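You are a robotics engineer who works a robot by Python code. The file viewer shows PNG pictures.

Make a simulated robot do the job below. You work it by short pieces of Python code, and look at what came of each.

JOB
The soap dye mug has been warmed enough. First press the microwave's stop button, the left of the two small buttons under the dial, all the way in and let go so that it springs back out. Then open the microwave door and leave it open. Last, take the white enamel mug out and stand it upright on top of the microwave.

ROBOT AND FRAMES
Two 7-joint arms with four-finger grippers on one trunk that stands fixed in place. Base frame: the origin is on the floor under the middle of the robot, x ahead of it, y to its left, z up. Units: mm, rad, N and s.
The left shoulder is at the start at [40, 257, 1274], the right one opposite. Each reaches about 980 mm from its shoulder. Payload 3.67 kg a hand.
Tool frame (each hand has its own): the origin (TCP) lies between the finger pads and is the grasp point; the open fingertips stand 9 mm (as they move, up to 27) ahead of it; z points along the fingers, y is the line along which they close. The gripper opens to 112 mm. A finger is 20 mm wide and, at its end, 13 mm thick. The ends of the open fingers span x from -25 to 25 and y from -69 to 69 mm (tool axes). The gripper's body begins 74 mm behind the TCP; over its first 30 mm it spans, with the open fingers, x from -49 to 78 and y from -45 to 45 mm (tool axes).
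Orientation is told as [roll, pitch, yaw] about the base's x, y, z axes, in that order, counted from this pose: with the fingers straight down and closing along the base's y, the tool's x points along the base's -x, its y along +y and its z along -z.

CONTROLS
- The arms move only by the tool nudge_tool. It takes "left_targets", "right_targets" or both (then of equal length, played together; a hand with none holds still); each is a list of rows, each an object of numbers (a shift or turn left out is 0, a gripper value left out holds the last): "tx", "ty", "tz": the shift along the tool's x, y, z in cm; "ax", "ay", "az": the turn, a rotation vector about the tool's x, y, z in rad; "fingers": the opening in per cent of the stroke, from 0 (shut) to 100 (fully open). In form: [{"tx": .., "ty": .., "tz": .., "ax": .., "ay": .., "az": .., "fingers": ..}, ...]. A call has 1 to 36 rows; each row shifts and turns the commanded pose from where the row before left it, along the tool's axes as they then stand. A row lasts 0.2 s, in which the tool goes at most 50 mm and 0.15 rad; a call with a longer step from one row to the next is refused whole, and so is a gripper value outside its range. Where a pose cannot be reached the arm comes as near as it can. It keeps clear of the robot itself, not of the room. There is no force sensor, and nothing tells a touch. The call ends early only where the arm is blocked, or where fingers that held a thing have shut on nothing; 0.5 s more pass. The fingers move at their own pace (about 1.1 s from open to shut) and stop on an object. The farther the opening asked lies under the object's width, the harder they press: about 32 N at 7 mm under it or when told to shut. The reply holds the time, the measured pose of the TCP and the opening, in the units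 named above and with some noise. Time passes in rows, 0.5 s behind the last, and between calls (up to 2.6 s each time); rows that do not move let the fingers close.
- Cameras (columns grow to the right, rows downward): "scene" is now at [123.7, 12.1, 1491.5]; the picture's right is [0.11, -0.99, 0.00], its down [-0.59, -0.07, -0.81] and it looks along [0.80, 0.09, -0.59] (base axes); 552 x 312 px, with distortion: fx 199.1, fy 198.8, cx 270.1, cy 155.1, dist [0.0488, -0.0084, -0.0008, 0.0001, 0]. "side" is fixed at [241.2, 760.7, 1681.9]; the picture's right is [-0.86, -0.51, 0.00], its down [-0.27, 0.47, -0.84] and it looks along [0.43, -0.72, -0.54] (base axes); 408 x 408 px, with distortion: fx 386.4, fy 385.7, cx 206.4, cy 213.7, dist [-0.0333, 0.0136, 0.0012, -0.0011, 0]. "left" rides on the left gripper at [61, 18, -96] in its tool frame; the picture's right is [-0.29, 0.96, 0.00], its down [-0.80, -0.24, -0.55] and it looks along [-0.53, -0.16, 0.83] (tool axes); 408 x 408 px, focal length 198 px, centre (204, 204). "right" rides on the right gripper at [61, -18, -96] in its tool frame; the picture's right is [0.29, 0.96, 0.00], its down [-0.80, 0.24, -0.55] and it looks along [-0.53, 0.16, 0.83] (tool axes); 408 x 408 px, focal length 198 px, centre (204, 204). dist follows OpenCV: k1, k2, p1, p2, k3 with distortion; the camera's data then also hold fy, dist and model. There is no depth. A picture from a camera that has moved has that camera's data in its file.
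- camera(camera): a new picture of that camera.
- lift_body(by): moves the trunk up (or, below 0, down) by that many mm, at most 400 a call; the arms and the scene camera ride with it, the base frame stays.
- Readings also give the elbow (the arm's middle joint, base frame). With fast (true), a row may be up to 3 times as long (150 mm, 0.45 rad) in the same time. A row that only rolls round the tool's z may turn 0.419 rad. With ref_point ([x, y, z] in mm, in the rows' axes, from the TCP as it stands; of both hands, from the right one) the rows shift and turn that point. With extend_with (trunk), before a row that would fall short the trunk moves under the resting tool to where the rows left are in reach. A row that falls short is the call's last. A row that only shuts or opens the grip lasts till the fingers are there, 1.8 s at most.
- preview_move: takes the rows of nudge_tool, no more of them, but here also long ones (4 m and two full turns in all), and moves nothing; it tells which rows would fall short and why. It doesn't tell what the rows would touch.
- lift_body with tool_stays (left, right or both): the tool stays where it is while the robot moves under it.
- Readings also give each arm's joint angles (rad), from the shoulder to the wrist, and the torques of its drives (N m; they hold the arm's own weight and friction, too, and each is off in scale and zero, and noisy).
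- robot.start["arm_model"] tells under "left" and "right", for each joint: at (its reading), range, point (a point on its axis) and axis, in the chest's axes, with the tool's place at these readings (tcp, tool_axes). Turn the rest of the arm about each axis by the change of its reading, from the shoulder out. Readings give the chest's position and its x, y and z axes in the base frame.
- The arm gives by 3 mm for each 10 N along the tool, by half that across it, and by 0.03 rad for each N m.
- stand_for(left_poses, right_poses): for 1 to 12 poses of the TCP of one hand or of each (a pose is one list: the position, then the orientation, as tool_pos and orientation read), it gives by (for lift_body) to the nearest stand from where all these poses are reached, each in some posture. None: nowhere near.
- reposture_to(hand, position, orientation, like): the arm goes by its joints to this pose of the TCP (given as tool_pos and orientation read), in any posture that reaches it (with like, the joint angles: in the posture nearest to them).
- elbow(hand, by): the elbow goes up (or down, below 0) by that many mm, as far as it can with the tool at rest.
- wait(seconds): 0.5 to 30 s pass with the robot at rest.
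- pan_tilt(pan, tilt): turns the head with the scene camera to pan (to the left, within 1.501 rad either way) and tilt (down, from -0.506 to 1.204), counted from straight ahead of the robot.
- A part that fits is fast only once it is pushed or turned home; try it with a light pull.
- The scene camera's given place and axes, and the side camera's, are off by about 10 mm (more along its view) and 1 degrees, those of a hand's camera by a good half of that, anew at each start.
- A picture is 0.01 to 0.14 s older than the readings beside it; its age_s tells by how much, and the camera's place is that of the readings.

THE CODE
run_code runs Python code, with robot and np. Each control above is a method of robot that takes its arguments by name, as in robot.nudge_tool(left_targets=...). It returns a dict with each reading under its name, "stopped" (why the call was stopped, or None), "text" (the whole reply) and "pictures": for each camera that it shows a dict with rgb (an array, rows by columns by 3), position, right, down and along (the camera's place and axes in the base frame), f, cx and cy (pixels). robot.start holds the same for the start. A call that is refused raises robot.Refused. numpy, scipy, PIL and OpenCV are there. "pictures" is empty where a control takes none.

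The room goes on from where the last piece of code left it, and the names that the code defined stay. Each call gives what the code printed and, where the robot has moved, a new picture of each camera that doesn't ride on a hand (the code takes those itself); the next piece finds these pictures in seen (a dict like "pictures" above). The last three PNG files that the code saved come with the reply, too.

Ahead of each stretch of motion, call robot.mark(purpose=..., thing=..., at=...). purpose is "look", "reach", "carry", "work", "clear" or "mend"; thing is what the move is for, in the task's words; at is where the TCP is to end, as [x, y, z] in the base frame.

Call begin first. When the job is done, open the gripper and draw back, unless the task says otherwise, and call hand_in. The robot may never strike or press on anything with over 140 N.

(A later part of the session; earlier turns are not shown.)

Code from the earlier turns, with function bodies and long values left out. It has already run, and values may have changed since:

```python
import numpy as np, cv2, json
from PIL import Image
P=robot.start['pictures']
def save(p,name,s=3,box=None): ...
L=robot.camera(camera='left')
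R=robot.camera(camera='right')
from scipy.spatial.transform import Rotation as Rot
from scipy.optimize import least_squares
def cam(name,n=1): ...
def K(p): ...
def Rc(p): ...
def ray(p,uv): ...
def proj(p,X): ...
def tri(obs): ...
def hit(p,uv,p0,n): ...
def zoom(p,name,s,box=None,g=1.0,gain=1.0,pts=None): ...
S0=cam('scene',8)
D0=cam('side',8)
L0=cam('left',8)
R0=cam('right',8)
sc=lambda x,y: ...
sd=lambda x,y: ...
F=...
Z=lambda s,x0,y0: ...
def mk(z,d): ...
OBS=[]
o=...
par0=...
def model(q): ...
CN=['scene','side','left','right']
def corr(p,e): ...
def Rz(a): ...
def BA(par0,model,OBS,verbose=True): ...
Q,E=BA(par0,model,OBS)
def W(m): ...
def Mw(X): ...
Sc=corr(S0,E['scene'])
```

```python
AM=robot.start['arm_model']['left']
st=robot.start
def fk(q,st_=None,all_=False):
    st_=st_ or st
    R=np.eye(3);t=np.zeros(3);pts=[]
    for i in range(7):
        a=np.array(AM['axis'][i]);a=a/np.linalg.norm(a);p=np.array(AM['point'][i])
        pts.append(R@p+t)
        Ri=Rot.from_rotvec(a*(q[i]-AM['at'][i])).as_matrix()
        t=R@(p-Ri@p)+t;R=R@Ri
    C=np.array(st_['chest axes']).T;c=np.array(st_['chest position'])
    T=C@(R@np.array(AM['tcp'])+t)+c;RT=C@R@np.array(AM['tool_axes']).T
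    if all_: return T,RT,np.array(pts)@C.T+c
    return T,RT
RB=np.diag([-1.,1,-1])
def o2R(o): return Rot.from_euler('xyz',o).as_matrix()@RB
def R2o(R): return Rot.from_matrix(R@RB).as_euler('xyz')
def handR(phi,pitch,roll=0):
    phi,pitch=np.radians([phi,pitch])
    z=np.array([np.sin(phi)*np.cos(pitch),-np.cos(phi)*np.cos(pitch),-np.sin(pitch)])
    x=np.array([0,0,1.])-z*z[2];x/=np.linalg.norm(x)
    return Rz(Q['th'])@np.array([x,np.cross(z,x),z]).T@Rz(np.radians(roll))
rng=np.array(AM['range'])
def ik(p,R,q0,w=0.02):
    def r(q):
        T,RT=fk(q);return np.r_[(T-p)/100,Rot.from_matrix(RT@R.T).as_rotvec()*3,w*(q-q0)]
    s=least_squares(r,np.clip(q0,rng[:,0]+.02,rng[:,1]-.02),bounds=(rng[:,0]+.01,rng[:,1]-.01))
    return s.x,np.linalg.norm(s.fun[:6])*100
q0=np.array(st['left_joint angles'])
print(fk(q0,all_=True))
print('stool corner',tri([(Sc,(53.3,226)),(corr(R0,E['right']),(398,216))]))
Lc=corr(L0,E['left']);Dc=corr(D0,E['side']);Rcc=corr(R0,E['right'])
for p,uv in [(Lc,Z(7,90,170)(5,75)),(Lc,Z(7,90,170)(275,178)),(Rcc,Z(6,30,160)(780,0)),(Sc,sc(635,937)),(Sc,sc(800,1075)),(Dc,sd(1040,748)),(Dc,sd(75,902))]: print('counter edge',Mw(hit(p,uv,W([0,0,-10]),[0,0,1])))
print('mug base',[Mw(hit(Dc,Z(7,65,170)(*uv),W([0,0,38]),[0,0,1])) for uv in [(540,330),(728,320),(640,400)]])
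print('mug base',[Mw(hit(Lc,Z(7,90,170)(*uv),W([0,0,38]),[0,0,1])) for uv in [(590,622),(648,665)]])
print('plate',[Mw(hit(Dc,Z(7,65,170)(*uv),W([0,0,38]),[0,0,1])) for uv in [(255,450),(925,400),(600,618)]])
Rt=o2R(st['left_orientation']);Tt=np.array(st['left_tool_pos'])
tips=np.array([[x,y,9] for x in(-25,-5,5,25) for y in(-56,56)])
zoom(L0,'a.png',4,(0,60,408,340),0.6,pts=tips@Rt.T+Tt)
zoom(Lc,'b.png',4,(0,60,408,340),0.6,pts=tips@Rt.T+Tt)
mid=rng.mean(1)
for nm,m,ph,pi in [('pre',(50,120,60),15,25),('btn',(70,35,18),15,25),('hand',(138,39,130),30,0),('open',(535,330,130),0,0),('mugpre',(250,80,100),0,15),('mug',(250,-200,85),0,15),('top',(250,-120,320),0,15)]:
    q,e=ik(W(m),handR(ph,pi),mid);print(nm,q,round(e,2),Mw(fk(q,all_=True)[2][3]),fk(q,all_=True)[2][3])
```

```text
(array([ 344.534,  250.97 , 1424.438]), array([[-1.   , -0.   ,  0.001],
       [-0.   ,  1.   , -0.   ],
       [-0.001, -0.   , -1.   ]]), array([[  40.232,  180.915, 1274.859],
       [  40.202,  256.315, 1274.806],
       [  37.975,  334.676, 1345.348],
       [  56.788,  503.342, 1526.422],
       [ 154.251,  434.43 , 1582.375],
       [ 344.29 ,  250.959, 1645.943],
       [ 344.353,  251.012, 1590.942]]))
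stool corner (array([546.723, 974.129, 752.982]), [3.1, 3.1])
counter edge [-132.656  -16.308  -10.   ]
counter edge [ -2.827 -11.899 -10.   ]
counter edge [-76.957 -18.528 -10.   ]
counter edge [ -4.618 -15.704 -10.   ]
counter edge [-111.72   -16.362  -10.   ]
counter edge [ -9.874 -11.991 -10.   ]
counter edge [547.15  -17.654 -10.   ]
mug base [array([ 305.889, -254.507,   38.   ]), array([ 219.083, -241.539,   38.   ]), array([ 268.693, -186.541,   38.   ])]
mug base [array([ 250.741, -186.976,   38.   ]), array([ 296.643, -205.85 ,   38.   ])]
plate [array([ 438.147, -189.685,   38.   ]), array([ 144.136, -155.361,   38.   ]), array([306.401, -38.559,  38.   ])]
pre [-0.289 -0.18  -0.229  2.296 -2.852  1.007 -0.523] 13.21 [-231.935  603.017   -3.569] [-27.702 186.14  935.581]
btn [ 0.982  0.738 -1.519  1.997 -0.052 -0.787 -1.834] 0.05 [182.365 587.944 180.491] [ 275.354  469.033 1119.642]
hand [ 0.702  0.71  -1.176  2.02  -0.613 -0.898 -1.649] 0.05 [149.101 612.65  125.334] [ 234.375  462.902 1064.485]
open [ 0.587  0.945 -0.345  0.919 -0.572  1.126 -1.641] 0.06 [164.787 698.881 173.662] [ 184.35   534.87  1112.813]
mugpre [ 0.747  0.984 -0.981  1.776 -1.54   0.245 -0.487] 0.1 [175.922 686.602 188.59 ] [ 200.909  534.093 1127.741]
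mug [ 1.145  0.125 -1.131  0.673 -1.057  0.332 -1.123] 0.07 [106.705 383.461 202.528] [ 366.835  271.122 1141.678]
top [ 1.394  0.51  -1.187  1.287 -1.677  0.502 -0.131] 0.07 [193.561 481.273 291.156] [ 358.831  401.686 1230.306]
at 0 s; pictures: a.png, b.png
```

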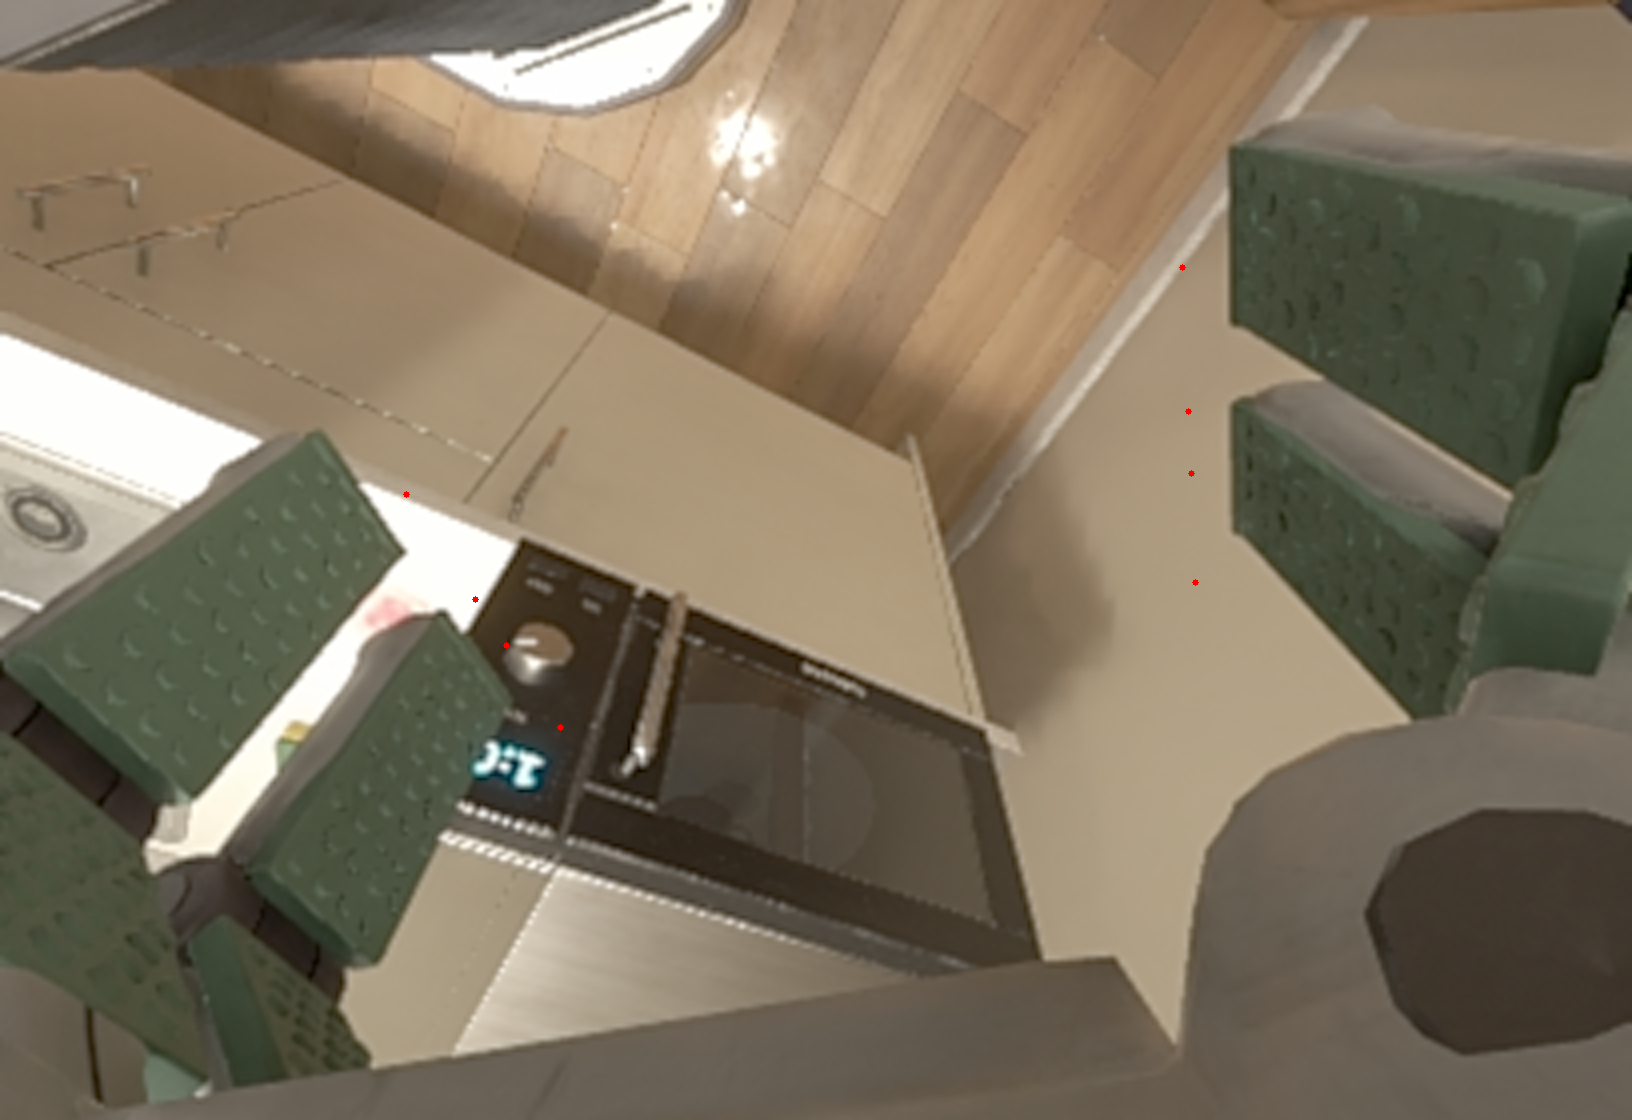

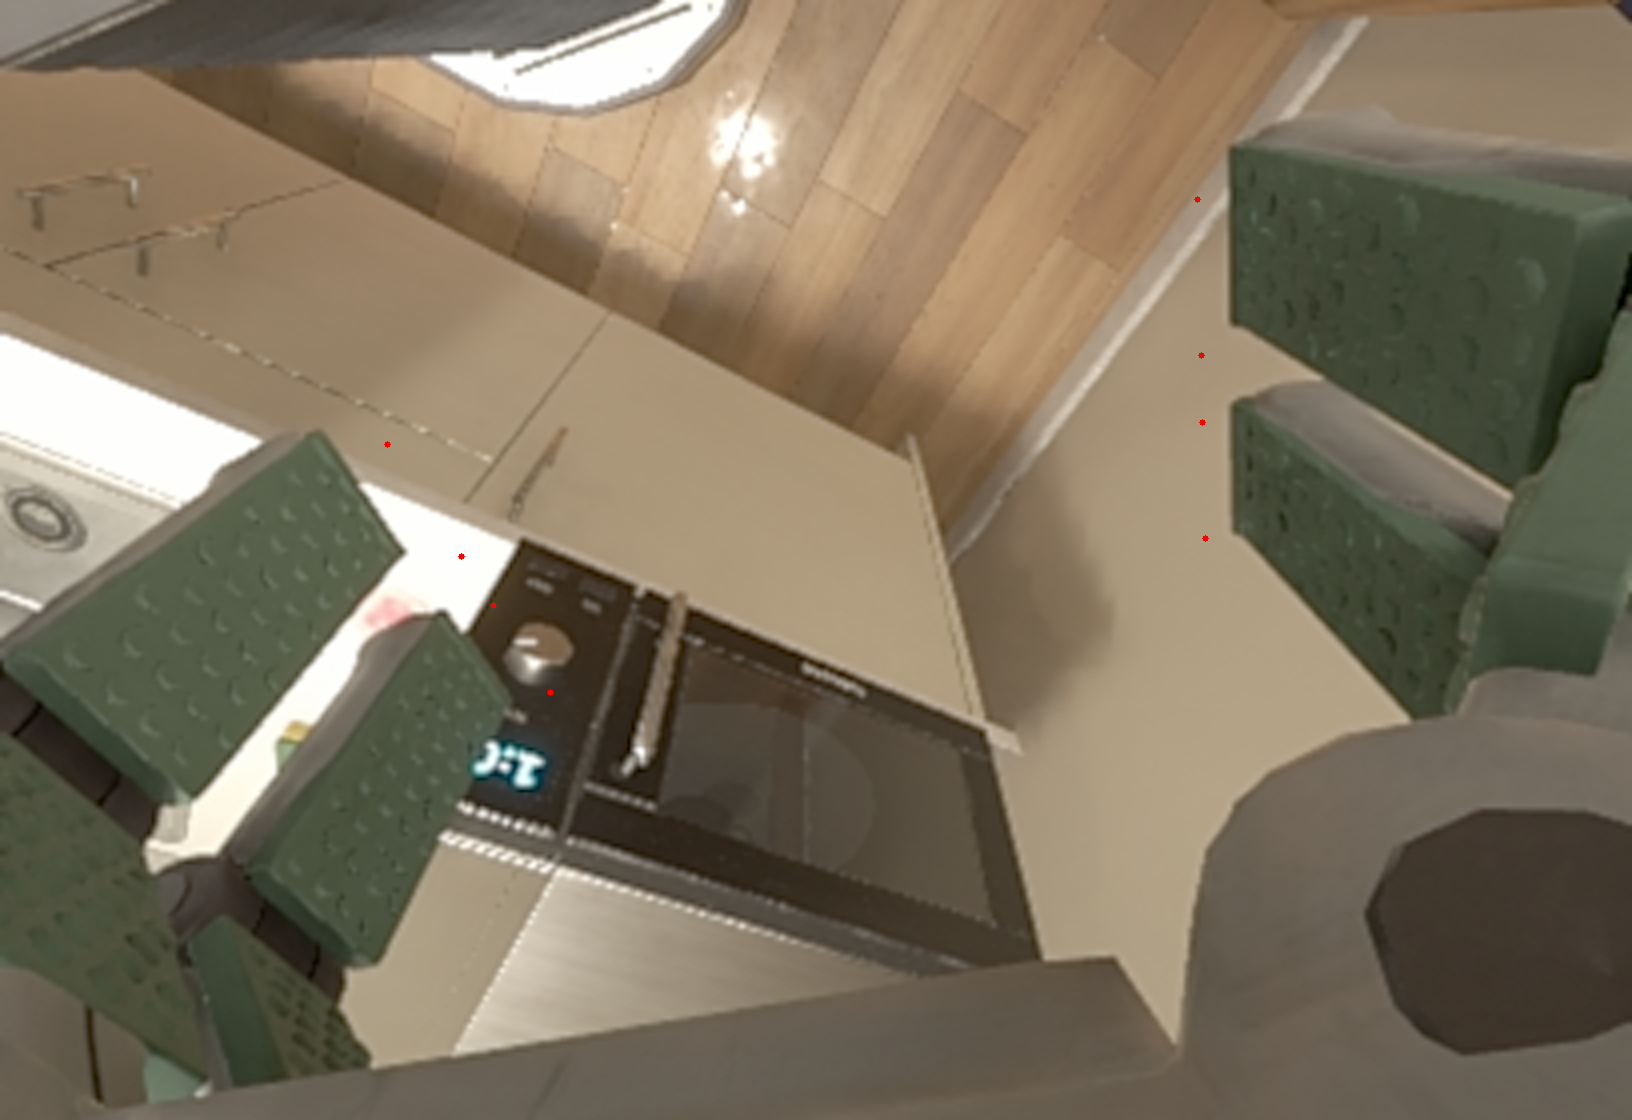

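```python
zoom(R0,'a.png',4,(0,60,408,340),0.6)
zoom(S0,'b.png',8,(290,0,500,135),0.6)
zoom(S0,'c.png',8,(0,0,180,110),0.6)
```

```text
at 0 s; pictures: a.png, b.png, c.png
```

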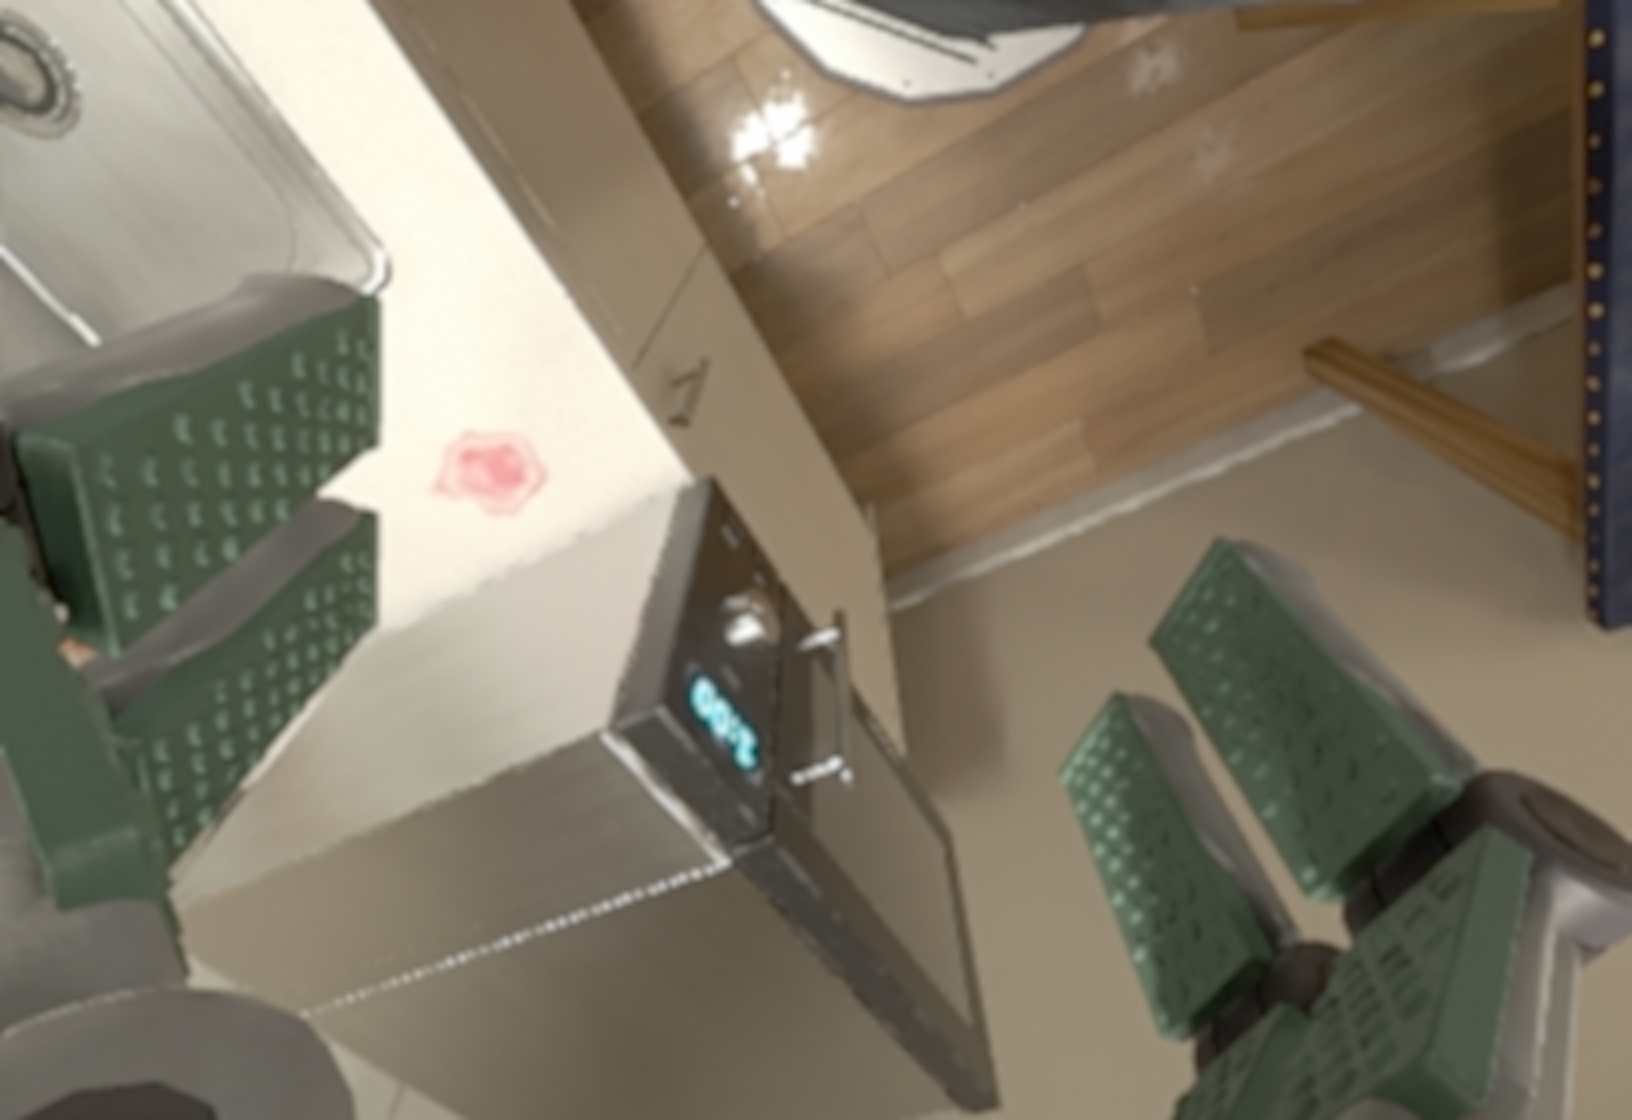

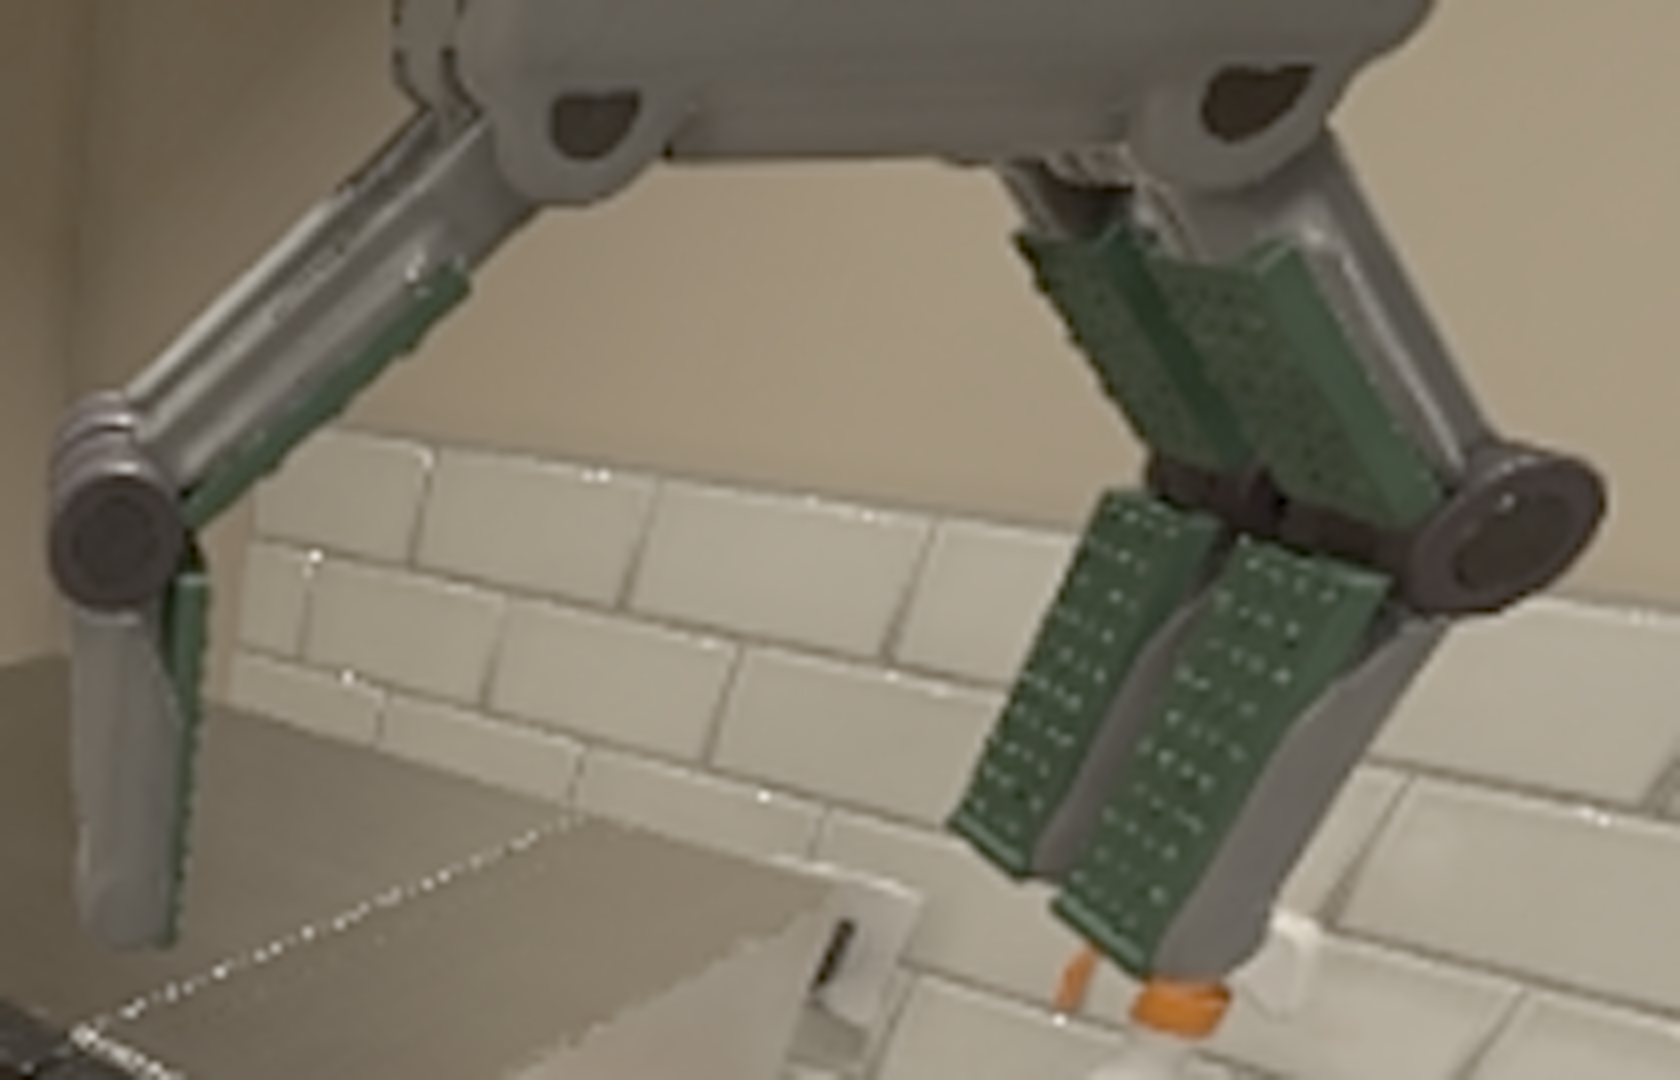

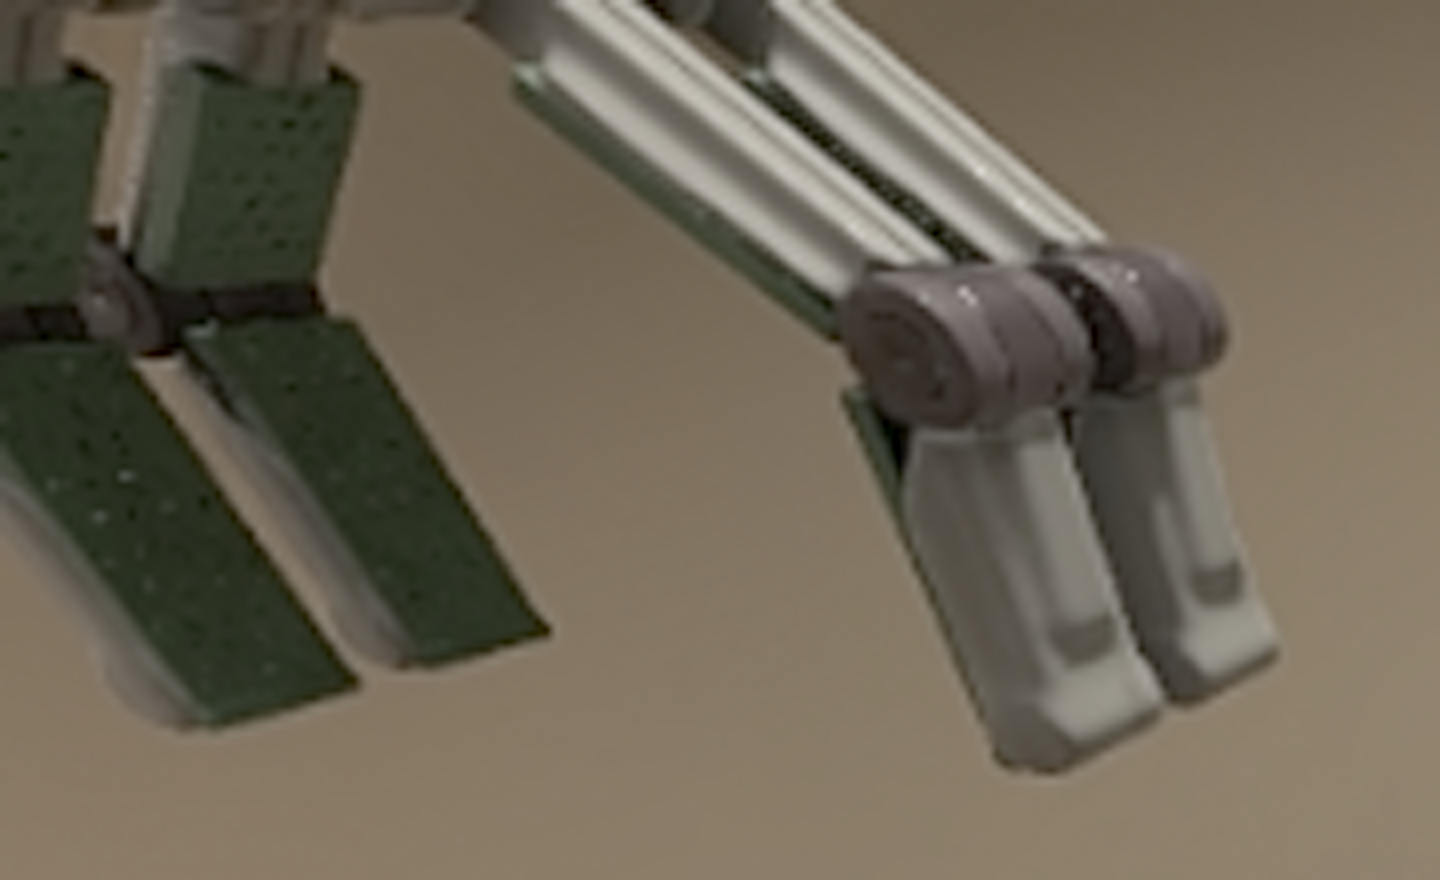

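```python
def fo(z,lst): return [(sx,io,sy,z(*uv)) for (sx,io,sy,uv) in lst]
def four(sy,uvs): return [(1,'xo',sy,uvs[0]),(1,'xi',sy,uvs[1]),(-1,'xi',sy,uvs[2]),(-1,'xo',sy,uvs[3])]
TL=(np.array(st['left_tool_pos']),o2R(st['left_orientation']));TR=(np.array(st['right_tool_pos']),o2R(st['right_orientation']))
print((L0['position']-TL[0])@TL[1],(R0['position']-TR[0])@TR[1]);print(Rc(L0)@TL[1]);print((P['left']['position']-TL[0])@TL[1],Rc(P['left'])@TL[1])
FOB=[('left',L0,TL,fo(Z(4,0,60),four(1,[(1231,148),(1231,324),(1232,405),(1233,530)])+four(-1,[(320,432),(405,552),(444,613),(512,702)]))),
('right',R0,TR,fo(Z(4,0,60),four(-1,[(378,297),(379,446),(378,515),(377,625)])+four(1,[(1221,537),(1149,641),(1117,694),(1059,773)]))),
('scene',S0,TR,fo(Z(8,290,0),four(-1,[(1145,980),(1052,910),(1022,880),(948,825)])+[(1,'xo',1,(172,947))])),
('scene',S0,TL,fo(Z(8,0,0),four(1,[(215,727),(361,685),(425,668),(553,632)])+[(1,'xo',-1,(997,765))]))]
FP=dict(xo=25,xi=5,yh=56,zt=8.5)
def BA(par0,model,OBS,verbose=True,extra=None):
    par0={**par0,**FP};keys=list(par0)
    def unpack(x): return dict(zip(keys,x)),{c:x[len(keys)+6*i:len(keys)+6*i+6] for i,c in enumerate(CN)}
    def res(x,show=False):
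        q,E=unpack(x);M=model(q);r=[]
        for c,p,ob in OBS:
            X=np.array([M[k] for k in ob])@Rz(q['th']).T+[q['x'],q['y'],q['z']]
            d=proj(corr(p,E[c]),X)-np.array(list(ob.values()))
            if show: print(c,{k:tuple(v.round(1).tolist()) for k,v in zip(ob,d) if np.linalg.norm(v)>0.9},'rms',np.sqrt((d**2).mean()).round(2))
            r+=list(d.ravel()/0.5)
        for c,p,(T,R),ob in FOB:
            X=np.array([[sx*q[io],sy*q['yh'],q['zt']] for sx,io,sy,_ in ob])@R.T+T
            d=proj(corr(p,E[c]),X)-np.array([o[3] for o in ob])
            if show: print(c,'fingers rms',np.sqrt((d**2).mean()).round(2),d.mean(0))
            r+=list(d.ravel()/0.8)
        for c in CN:
            s=1 if c in('scene','side') else 0.6
            r+=list(E[c]/(s*np.array([7,7,12,.012,.012,.012])))
        r+=[(q[k]-par0[k])/(0.7 if k in FP else 200) for k in keys]
        if extra: r+=list(extra(q,E,show))
        return np.array(r)
    x0=np.r_[list(par0.values()),np.zeros(24)]
    s=least_squares(res,x0,x_scale='jac',loss='soft_l1',f_scale=2)
    q,E=unpack(s.x);sd_=np.sqrt(np.diag(np.linalg.inv(s.jac.T@s.jac)))
    if verbose:
        res(s.x,True);print({k:(round(float(q[k]),3 if k=='th' else 1),round(float(sd_[i]),3 if k=='th' else 1)) for i,k in enumerate(keys)});print(E)
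    return q,E
Q,E=BA(Q,model,OBS)
for k in ('stop','ht','FTL','FTR'): print(k,W(model(Q)[k]))
from scipy.spatial.transform import Slerp
CMD=[TL[0].copy(),TL[1].copy()]
def torows(poses,start=None):
    p,R=start or CMD;rows=[]
    for ps in poses:
        p2,R2=ps[0],ps[1]
        t=R.T@(p2-p)/10;a=Rot.from_matrix(R.T@R2).as_rotvec()
        r=dict(tx=t[0],ty=t[1],tz=t[2],ax=a[0],ay=a[1],az=a[2]);r={k:float(v) for k,v in r.items()}
        if len(ps)>2 and ps[2] is not None: r['fingers']=float(ps[2])
        rows.append(r);p,R=p2,R2
    return rows
def ease(n,a=0.25,b=0.3):
    t=(np.arange(n)+.5)/n;v=np.minimum(1,np.minimum(t/a if a else 1,(1-t)/b if b else 1));return np.cumsum(v)/v.sum()
def bez(pts,s):
    pts=[np.array(p,float) for p in pts]
    while len(pts)>1: pts=[a*(1-s)+b*s for a,b in zip(pts,pts[1:])]
    return pts[0]
def curve(pts,R1,n,f=None,start=None,a=.25,b=.3):
    p,R=start or CMD;rv=Rot.from_matrix(R.T@R1).as_rotvec()
    return [(bez([p]+list(pts),s),R@Rot.from_rotvec(rv*s).as_matrix(),f) for s in ease(n,a,b)]
def mx(rows): return max(np.linalg.norm([r['tx'],r['ty'],r['tz']]) for r in rows)*10,max(np.linalg.norm([r['ax'],r['ay'],r['az']]) for r in rows)
print(Mw(CMD[0]))
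path=curve([W((90,200,200)),W((75,100,45))],handR(5,25),26,0)
rows=torows(path);print(mx(rows))
r=robot.preview_move(left_targets=rows);print(r)
q=q0
for p,R,_ in path:
    q,e=ik(p,R,q);print(q,round(e,1),fk(q,all_=True)[2][3],Mw(fk(q,all_=True)[2][5]))
```

```text
[ 60.273  18.751 -95.442] [ 61.82  -16.181 -95.831]
[[-0.289  0.957  0.003]
 [-0.796 -0.238 -0.556]
 [-0.531 -0.163  0.831]]
[ 60.273  18.751 -95.442] [[-0.289  0.957  0.003]
 [-0.796 -0.238 -0.556]
 [-0.531 -0.163  0.831]]
scene {'BTR': (-0.9, 1.3), 'BTL': (-1.3, -0.1), 'sb': (0.9, -0.2)} rms 0.47
side {'gt': (-0.8, 0.4), 'sb': (1.4, 0.3), 'BTR': (-0.6, -0.8)} rms 0.41
left {'sf': (-1.3, 0.1)} rms 0.38
right {'startL': (-0.5, 0.8)} rms 0.39
left fingers rms 0.28 [ 0.004 -0.009]
right fingers rms 0.24 [0.008 0.01 ]
scene fingers rms 0.42 [ 0.071 -0.052]
scene fingers rms 0.34 [-0.022  0.044]
{'x': (568.8, 2.3), 'y': (-73.8, 1.0), 'z': (931.3, 3.9), 'th': (0.788, 0.003), 'W': (483.3, 3.0), 'H': (266.6, 2.0), 'D': (373.8, 3.3), 'g': (112.4, 1.0), 't': (27.1, 1.3), 'dz': (5.5, 1.1), 'hu': (138.4, 1.1), 'hn': (38.8, 1.1), 'ht': (218.1, 2.1), 'hb': (39.4, 1.8), 'du': (53.5, 1.1), 'dn': (21.9, 2.0), 'dzz': (136.0, 2.4), 'su': (75.5, 1.0), 'tu': (31.8, 0.9), 'bz': (28.0, 1.4), 'lz': (49.4, 1.3), 'lu': (306.0, 2.2), 'lgz': (18.4, 1.6), 'stu': (-83.8, 1.4), 'stn': (-154.7, 3.0), 'stz': (-10.5, 3.2), 'xo': (25.0, 0.2), 'xi': (5.3, 0.2), 'yh': (56.9, 0.4), 'zt': (8.3, 0.7)}
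{'scene': array([ 0.522,  0.612,  2.04 , -0.016,  0.01 , -0.002]), 'side': array([-7.111,  3.788,  5.181,  0.011,  0.   ,  0.005]), 'left': array([ 2.315,  6.264, 13.949,  0.01 , -0.004, -0.001]), 'right': array([ 1.742, -4.713,  6.384, -0.008, -0.005,  0.   ])}
stop [619.916 -18.188 959.294]
ht [ 638.881   51.592 1149.419]
FTL [ 909.753  268.74  1197.87 ]
FTR [ 568.765  -73.828 1197.87 ]
[ 76.032 386.183 491.212]
(np.float64(33.68475238535973), np.float64(0.13555265559405627))
{'stopped': None, 'text': 'every row is in reach', 'every row is in reach': '', 'pictures': {}}
[ 0.019  2.306  0.705  1.936 -0.597  1.796 -2.372] 0.0 [  59.875  502.902 1526.631] [ 77.301 384.58  710.342]
[ 0.012  2.305  0.695  1.944 -0.591  1.772 -2.347] 0.0 [  61.979  503.47  1525.9  ] [ 81.13  381.768 703.202]
[-0.001  2.302  0.68   1.958 -0.582  1.733 -2.306] 0.0 [  65.51   504.432 1524.616] [ 87.387 377.335 691.242]
[-0.019  2.298  0.658  1.975 -0.571  1.676 -2.252] 0.0 [  70.497  505.808 1522.683] [ 95.857 371.651 674.37 ]
[-0.044  2.292  0.63   1.997 -0.559  1.602 -2.185] 0.0 [  76.957  507.614 1519.971] [106.189 365.198 652.466]
[-0.074  2.286  0.597  2.022 -0.546  1.508 -2.108] 0.0 [  84.898  509.836 1516.337] [117.855 358.539 625.388]
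[-0.112  2.278  0.559  2.05  -0.534  1.393 -2.023] 0.0 [  94.335  512.39  1511.666] [130.096 352.254 592.996]
[-0.152  2.271  0.523  2.077 -0.524  1.274 -1.945] 0.0 [ 103.887  514.739 1506.686] [140.465 347.478 560.251]
[-0.194  2.265  0.489  2.102 -0.513  1.151 -1.871] 0.0 [ 113.686  516.727 1501.505] [148.788 343.976 527.248]
[-0.239  2.261  0.458  2.125 -0.502  1.024 -1.803] 0.0 [ 123.946  518.204 1496.182] [154.924 341.497 494.1  ]
[-0.289  2.26   0.431  2.147 -0.489  0.893 -1.741] 0.0 [ 134.941  519.05  1490.678] [158.767 339.778 460.937]
[-0.345  2.261  0.41   2.167 -0.471  0.758 -1.685] 0.0 [ 146.97   519.219 1484.776] [160.254 338.556 427.903]
[-0.407  2.264  0.396  2.184 -0.449  0.62  -1.635] 0.0 [ 160.287  518.784 1478.016] [159.359 337.563 395.155]
[-0.479  2.268  0.392  2.199 -0.42   0.48  -1.592] 0.0 [ 175.001  517.982 1469.647] [156.099 336.539 362.856]
[-0.562  2.27   0.402  2.209 -0.387  0.339 -1.556] 0.0 [ 190.97   517.213 1458.665] [150.529 335.23  331.179]
[-0.657  2.269  0.427  2.216 -0.351  0.2   -1.525] 0.0 [ 207.735  516.919 1443.978] [142.746 333.4   300.294]
[-0.767  2.264  0.471  2.219 -0.317  0.064 -1.497] 0.0 [ 224.572  517.315 1424.759] [132.883 330.829 270.377]
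[-0.892  2.257  0.535  2.216 -0.294 -0.07  -1.464] 0.0 [ 240.711  517.977 1401.004] [121.107 327.319 241.595]
[-1.022  2.253  0.61   2.208 -0.287 -0.196 -1.419] 0.0 [ 255.196  517.643 1375.199] [108.167 322.901 215.141]
[-1.137  2.257  0.678  2.196 -0.294 -0.304 -1.368] 0.0 [ 267.07   515.409 1352.217] [ 95.829 318.143 193.289]
[-1.142  2.342  0.631  2.183 -0.428 -0.425 -1.119] 0.0 [ 286.264  495.066 1358.716] [ 84.669 313.39  175.668]
[-1.142  2.424  0.59   2.171 -0.476 -0.53  -0.961] 0.0 [ 302.875  473.968 1365.462] [ 75.141 308.985 161.829]
[-1.142  2.493  0.559  2.159 -0.487 -0.613 -0.855] 0.0 [ 315.69   455.048 1370.718] [ 67.511 305.227 151.465]
[-1.142  2.545  0.537  2.15  -0.485 -0.671 -0.783] 0.0 [ 324.578  440.168 1374.38 ] [ 61.96  302.361 144.28 ]
[-1.142  2.556  0.534  2.15  -0.475 -0.689 -0.762] 3.3 [ 326.299  437.084 1375.096] [ 60.202 302.032 142.967]
[-1.142  2.556  0.534  2.151 -0.47  -0.692 -0.758] 4.9 [ 326.3   437.08 1375.1 ] [ 59.882 302.15  143.016]
at 0 s; pictures: scene, side
```

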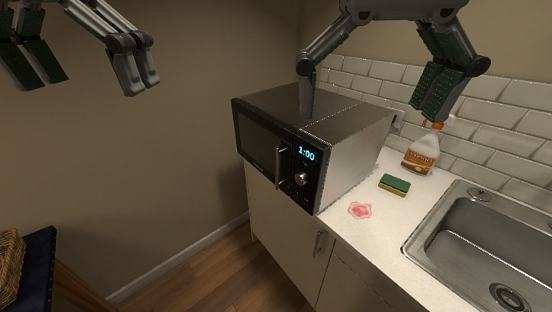

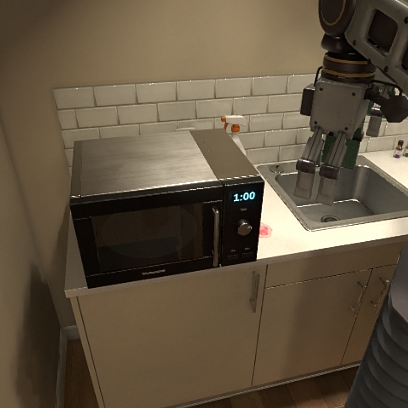

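```python
pT=W((78,125,55));RT=handR(5,25)
for seed in ([0.98,0.74,-1.5,2.1,0,-0.8,-1.8],[0.6,0.8,-1.1,2.1,-0.4,-0.8,-1.6],[0.4,1.0,-1.0,2.1,-0.3,-0.8,-1.6],[0.3,0.7,-0.9,2.1,-0.6,-0.7,-1.4],[0.3,1.25,-0.9,2.1,-0.1,-0.7,-1.6]):
    q1,e=ik(pT,RT,np.array(seed));print('q1',q1,round(e,2),'elbow',fk(q1,all_=True)[2][3])
    for s in np.linspace(0,1,11):
        T,R,J=fk(q0+(q1-q0)*s,all_=True);d=(pT-TL[0])/np.linalg.norm(pT-TL[0])
        print('   ',Mw(T).round(),'dev',np.linalg.norm(np.cross(T-TL[0],d)).round(),'z',R[:,2].round(2),'elb',J[3].round(),'wr',J[5].round(),'dR',np.linalg.norm(T-TR[0]).round())
```

```text
q1 [ 1.045  1.067 -1.565  2.212  0.046 -0.525 -1.937] 0.01 elbow [ 211.537  548.613 1175.686]
    [ 72. 388. 493.] dev 4.0 z [ 0. -0. -1.] elb [  57.  503. 1526.] wr [ 344.  251. 1646.] dR 316.0
    [106. 373. 467.] dev 30.0 z [ 0.06 -0.31 -0.95] elb [  40.  536. 1490.] wr [ 365.  333. 1609.] dR 331.0
    [139. 353. 445.] dev 62.0 z [ 0.16 -0.57 -0.81] elb [  31.  563. 1449.] wr [ 381.  400. 1555.] dR 347.0
    [170. 330. 423.] dev 95.0 z [ 0.27 -0.75 -0.6 ] elb [  29.  585. 1404.] wr [ 396.  446. 1488.] dR 365.0
    [199. 302. 398.] dev 124.0 z [ 0.38 -0.84 -0.38] elb [  36.  599. 1358.] wr [ 410.  466. 1414.] dR 384.0
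    [220. 270. 363.] dev 147.0 z [ 0.49 -0.85 -0.2 ] elb [  52.  607. 1313.] wr [ 424.  461. 1339.] dR 402.0
    [229. 234. 318.] dev 158.0 z [ 0.59 -0.8  -0.09] elb [  74.  608. 1272.] wr [ 434.  431. 1268.] dR 418.0
    [219. 194. 261.] dev 150.0 z [ 0.67 -0.74 -0.06] elb [ 103.  601. 1236.] wr [ 438.  382. 1206.] dR 430.0
    [189. 157. 197.] dev 120.0 z [ 0.72 -0.68 -0.12] elb [ 137.  589. 1208.] wr [ 431.  322. 1155.] dR 441.0
    [139. 131. 127.] dev 69.0 z [ 0.73 -0.64 -0.25] elb [ 174.  571. 1187.] wr [ 412.  258. 1113.] dR 456.0
    [ 78. 125.  55.] dev 0.0 z [ 0.7  -0.58 -0.42] elb [ 212.  549. 1176.] wr [ 381.  198. 1080.] dR 482.0
q1 [ 0.893  1.061 -1.404  2.212  0.117 -0.53  -2.069] 0.04 elbow [ 198.906  547.548 1153.923]
    [ 72. 388. 493.] dev 4.0 z [ 0. -0. -1.] elb [  57.  503. 1526.] wr [ 344.  251. 1646.] dR 316.0
    [102. 370. 467.] dev 26.0 z [ 0.06 -0.31 -0.95] elb [  43.  536. 1490.] wr [ 366.  330. 1608.] dR 327.0
    [132. 348. 446.] dev 57.0 z [ 0.14 -0.58 -0.8 ] elb [  36.  563. 1449.] wr [ 384.  394. 1554.] dR 339.0
    [162. 323. 426.] dev 88.0 z [ 0.25 -0.77 -0.59] elb [  35.  584. 1405.] wr [ 399.  439. 1488.] dR 355.0
    [191. 296. 402.] dev 119.0 z [ 0.36 -0.86 -0.37] elb [  41.  599. 1359.] wr [ 413.  460. 1415.] dR 374.0
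    [216. 266. 370.] dev 145.0 z [ 0.48 -0.86 -0.18] elb [  55.  607. 1314.] wr [ 426.  457. 1340.] dR 395.0
    [229. 233. 324.] dev 158.0 z [ 0.59 -0.81 -0.06] elb [  75.  608. 1271.] wr [ 434.  431. 1269.] dR 415.0
    [224. 196. 266.] dev 154.0 z [ 0.68 -0.73 -0.04] elb [ 101.  601. 1232.] wr [ 437.  385. 1206.] dR 431.0
    [196. 161. 199.] dev 126.0 z [ 0.74 -0.67 -0.11] elb [ 131.  589. 1199.] wr [ 430.  326. 1154.] dR 444.0
    [145. 134. 127.] dev 74.0 z [ 0.74 -0.62 -0.24] elb [ 164.  571. 1173.] wr [ 412.  261. 1112.] dR 460.0
    [ 78. 125.  55.] dev 0.0 z [ 0.7  -0.58 -0.42] elb [ 199.  548. 1154.] wr [ 381.  198. 1080.] dR 482.0
q1 [ 0.787  1.049 -1.292  2.212  0.166 -0.537 -2.162] 0.04 elbow [ 189.677  545.559 1138.386]
    [ 72. 388. 493.] dev 4.0 z [ 0. -0. -1.] elb [  57.  503. 1526.] wr [ 344.  251. 1646.] dR 316.0
    [100. 368. 467.] dev 24.0 z [ 0.05 -0.32 -0.95] elb [  45.  536. 1490.] wr [ 367.  328. 1608.] dR 324.0
    [128. 345. 446.] dev 53.0 z [ 0.13 -0.59 -0.8 ] elb [  39.  563. 1449.] wr [ 386.  391. 1554.] dR 333.0
    [157. 319. 428.] dev 84.0 z [ 0.23 -0.78 -0.58] elb [  39.  584. 1405.] wr [ 401.  435. 1488.] dR 348.0
    [186. 292. 406.] dev 116.0 z [ 0.35 -0.87 -0.35] elb [  45.  599. 1359.] wr [ 415.  456. 1415.] dR 368.0
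    [212. 263. 374.] dev 143.0 z [ 0.47 -0.87 -0.16] elb [  57.  607. 1313.] wr [ 427.  454. 1341.] dR 390.0
    [228. 231. 329.] dev 159.0 z [ 0.59 -0.81 -0.04] elb [  76.  607. 1268.] wr [ 435.  430. 1270.] dR 413.0
    [226. 197. 270.] dev 157.0 z [ 0.69 -0.73 -0.02] elb [  99.  601. 1228.] wr [ 437.  386. 1206.] dR 431.0
    [200. 162. 201.] dev 130.0 z [ 0.75 -0.66 -0.09] elb [ 127.  588. 1192.] wr [ 429.  328. 1153.] dR 447.0
    [149. 136. 127.] dev 77.0 z [ 0.75 -0.61 -0.24] elb [ 157.  570. 1162.] wr [ 411.  264. 1111.] dR 462.0
    [ 78. 125.  55.] dev 0.0 z [ 0.7  -0.58 -0.42] elb [ 190.  546. 1138.] wr [ 381.  198. 1080.] dR 482.0
q1 [ 0.812  1.052 -1.318  2.212  0.154 -0.535 -2.14 ] 0.06 elbow [ 191.901  546.129 1142.102]
    [ 72. 388. 493.] dev 4.0 z [ 0. -0. -1.] elb [  57.  503. 1526.] wr [ 344.  251. 1646.] dR 316.0
    [101. 369. 467.] dev 25.0 z [ 0.05 -0.32 -0.95] elb [  45.  536. 1490.] wr [ 367.  328. 1608.] dR 324.0
    [129. 345. 446.] dev 54.0 z [ 0.13 -0.59 -0.8 ] elb [  38.  563. 1449.] wr [ 385.  391. 1554.] dR 335.0
    [158. 320. 428.] dev 85.0 z [ 0.24 -0.78 -0.58] elb [  38.  584. 1405.] wr [ 401.  436. 1488.] dR 349.0
    [187. 293. 405.] dev 117.0 z [ 0.35 -0.86 -0.36] elb [  44.  599. 1359.] wr [ 415.  457. 1415.] dR 369.0
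    [213. 264. 373.] dev 143.0 z [ 0.48 -0.86 -0.16] elb [  57.  607. 1313.] wr [ 427.  455. 1341.] dR 392.0
    [228. 232. 328.] dev 159.0 z [ 0.59 -0.81 -0.05] elb [  75.  608. 1269.] wr [ 435.  430. 1270.] dR 413.0
    [225. 197. 269.] dev 156.0 z [ 0.69 -0.73 -0.03] elb [  99.  601. 1229.] wr [ 437.  386. 1206.] dR 431.0
    [199. 162. 201.] dev 129.0 z [ 0.74 -0.66 -0.1 ] elb [ 128.  589. 1194.] wr [ 430.  328. 1153.] dR 446.0
    [148. 135. 127.] dev 76.0 z [ 0.75 -0.62 -0.24] elb [ 159.  570. 1164.] wr [ 411.  263. 1112.] dR 461.0
    [ 78. 125.  55.] dev 0.0 z [ 0.7  -0.58 -0.42] elb [ 192.  546. 1142.] wr [ 381.  198. 1080.] dR 482.0
q1 [ 0.714  1.037 -1.214  2.212  0.201 -0.543 -2.229] 0.04 elbow [ 182.988  543.497 1127.318]
    [ 72. 388. 493.] dev 4.0 z [ 0. -0. -1.] elb [  57.  503. 1526.] wr [ 344.  251. 1646.] dR 316.0
    [ 98. 367. 467.] dev 22.0 z [ 0.05 -0.32 -0.95] elb [  47.  536. 1490.] wr [ 368.  326. 1607.] dR 322.0
    [125. 342. 447.] dev 51.0 z [ 0.12 -0.6  -0.79] elb [  42.  563. 1449.] wr [ 387.  388. 1554.] dR 329.0
    [153. 316. 430.] dev 82.0 z [ 0.23 -0.79 -0.57] elb [  42.  585. 1404.] wr [ 403.  432. 1488.] dR 343.0
    [183. 289. 409.] dev 114.0 z [ 0.34 -0.88 -0.34] elb [  48.  599. 1358.] wr [ 417.  453. 1415.] dR 363.0
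    [210. 261. 378.] dev 142.0 z [ 0.47 -0.87 -0.14] elb [  59.  607. 1311.] wr [ 428.  452. 1341.] dR 387.0
    [228. 230. 332.] dev 160.0 z [ 0.59 -0.81 -0.03] elb [  77.  607. 1266.] wr [ 435.  429. 1269.] dR 411.0
    [228. 197. 273.] dev 159.0 z [ 0.69 -0.72 -0.01] elb [  98.  601. 1224.] wr [ 436.  386. 1206.] dR 432.0
    [203. 164. 202.] dev 133.0 z [ 0.76 -0.65 -0.08] elb [ 124.  588. 1186.] wr [ 429.  330. 1152.] dR 448.0
    [152. 137. 127.] dev 79.0 z [ 0.76 -0.61 -0.23] elb [ 153.  568. 1154.] wr [ 411.  265. 1111.] dR 463.0
    [ 78. 125.  55.] dev 0.0 z [ 0.7  -0.58 -0.42] elb [ 183.  543. 1127.] wr [ 381.  198. 1080.] dR 482.0
at 0 s; pictures: none, as the robot has not moved
```

```python
pT=W((75,160,60));RT=handR(5,30)
q1,e=ik(pT,RT,np.array([0.7,1.05,-1.2,2.25,0.2,-0.5,-2.2]),w=0.01);print(q1,e)
robot.mark(purpose='reach',thing="microwave's stop button",at=W((73,42,21)).tolist())
r=robot.reposture_to(hand='left',position=pT.tolist(),orientation=R2o(RT).tolist(),like=q1.tolist());print(r['text'])
CMD=[pT,RT];last=r
def rep(r):
    T=np.array(r['left_tool_pos']);R=o2R(r['left_orientation'])
    print('t',r['clock'],'stopped',r['stopped'],'TCP(m)',Mw(T).round(1),'err(m)',(Mw(T)-Mw(CMD[0])).round(1),'rot err',Rot.from_matrix(CMD[1].T@R).as_rotvec(),'open',r['left_opening'],'\n q',r['left_joint angles'],'tau',r['left_joint torques'],'elbow',Mw(r['left_elbow']).round(),'chest',r['chest position'])
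rep(r)
L1=cam('left',6)
M=model(Q)
zoom(corr(L1,E['left']),'a.png',3,None,0.55,pts=[W(M[k]) for k in M])
```

```text
[ 0.76   1.138 -1.241  2.305  0.338 -0.598 -2.289] 0.002190414933469548
clock: 6.4
left_tool_pos: [508.1, 91.8, 992.0]
left_orientation: [0.006, 1.046, 2.452]
left_opening: 112.1
left_joint angles: [0.759, 1.143, -1.237, 2.32, 0.33, -0.607, -2.278]
left_joint torques: [14.6, 6.28, 10.58, 6.31, -0.57, 0.84, -0.11]
left_elbow: [167.3, 563.2, 1156.5]
right_tool_pos: [345.9, -65.2, 1408.3]
right_orientation: [-0.001, 0.005, 0.002]
right_opening: 112.1
right_joint angles: [2.1, 0.562, -1.196, 1.855, -0.892, 2.009, -1.602]
right_joint torques: [14.79, -0.14, 8.38, -6.43, 0.13, -0.05, 0.02]
right_elbow: [306.9, -419.1, 1441.9]
trunk travel left (down, up): [-395.0, 119.0]
chest position: [4.7, 0.3, 1274.1]
chest axes: [[1.0, 0.0, -0.0037], [0.0, 1.0, -0.0007], [0.0037, 0.0007, 1.0]]
head pan, tilt: [0.11, 0.632]
t 6.4 stopped None TCP(m) [ 74.6 159.8  60.7] err(m) [-0.4 -0.2  0.7] rot err [-0.001 -0.001 -0.003] open 112.1 
 q [0.759, 1.143, -1.237, 2.32, 0.33, -0.607, -2.278] tau [14.6, 6.28, 10.58, 6.31, -0.57, 0.84, -0.11] elbow [168. 734. 225.] chest [4.7, 0.3, 1274.1]
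at 6 s; pictures: scene, side, a.png
```

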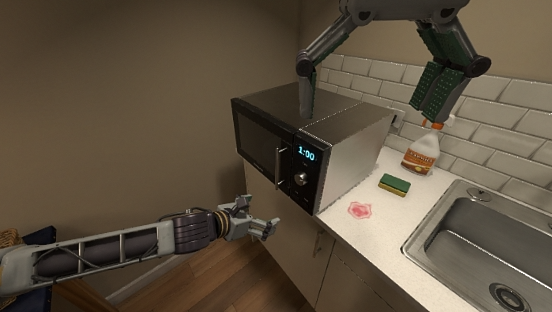

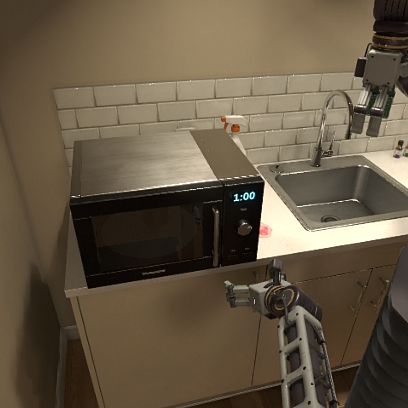

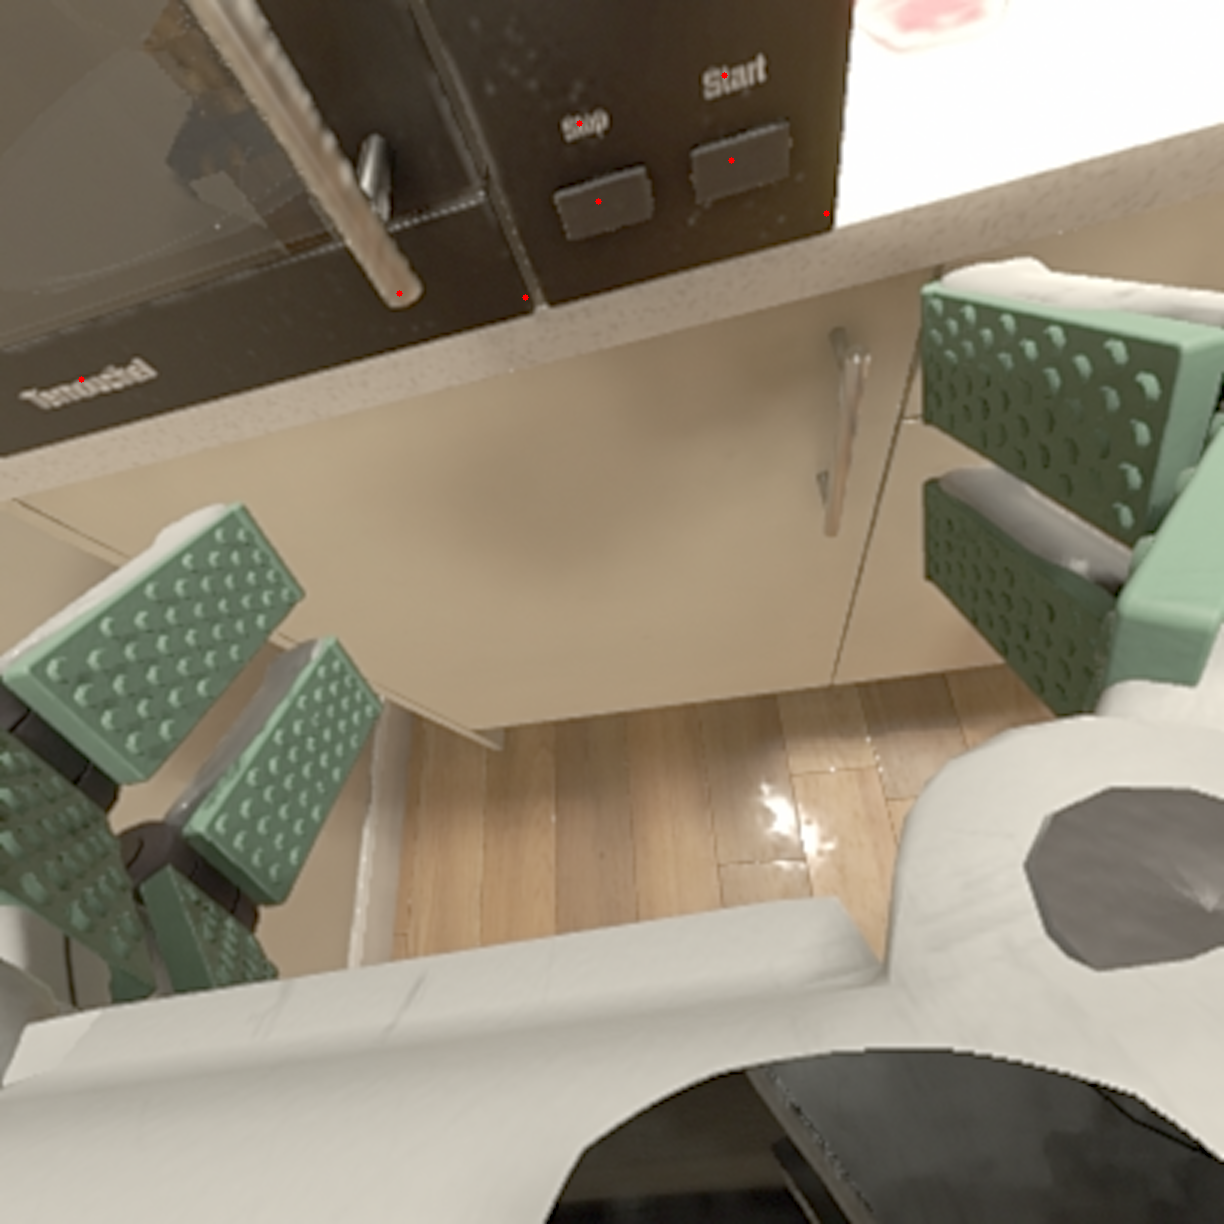

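```python
zoom(L1,'a.png',8,(100,0,300,120),0.5)
S1=cam('scene',6);D1=cam('side',6)
T1=(np.array(last['left_tool_pos']),o2R(last['left_orientation']))
zoom(corr(S1,E['scene']),'b.png',12,(210,170,320,250),0.6,pts=tips@T1[1].T+T1[0])
zoom(corr(D1,E['side']),'c.png',12,(205,235,305,320),0.6,pts=tips@T1[1].T+T1[0])
```

```text
at 6 s; pictures: a.png, b.png, c.png
```

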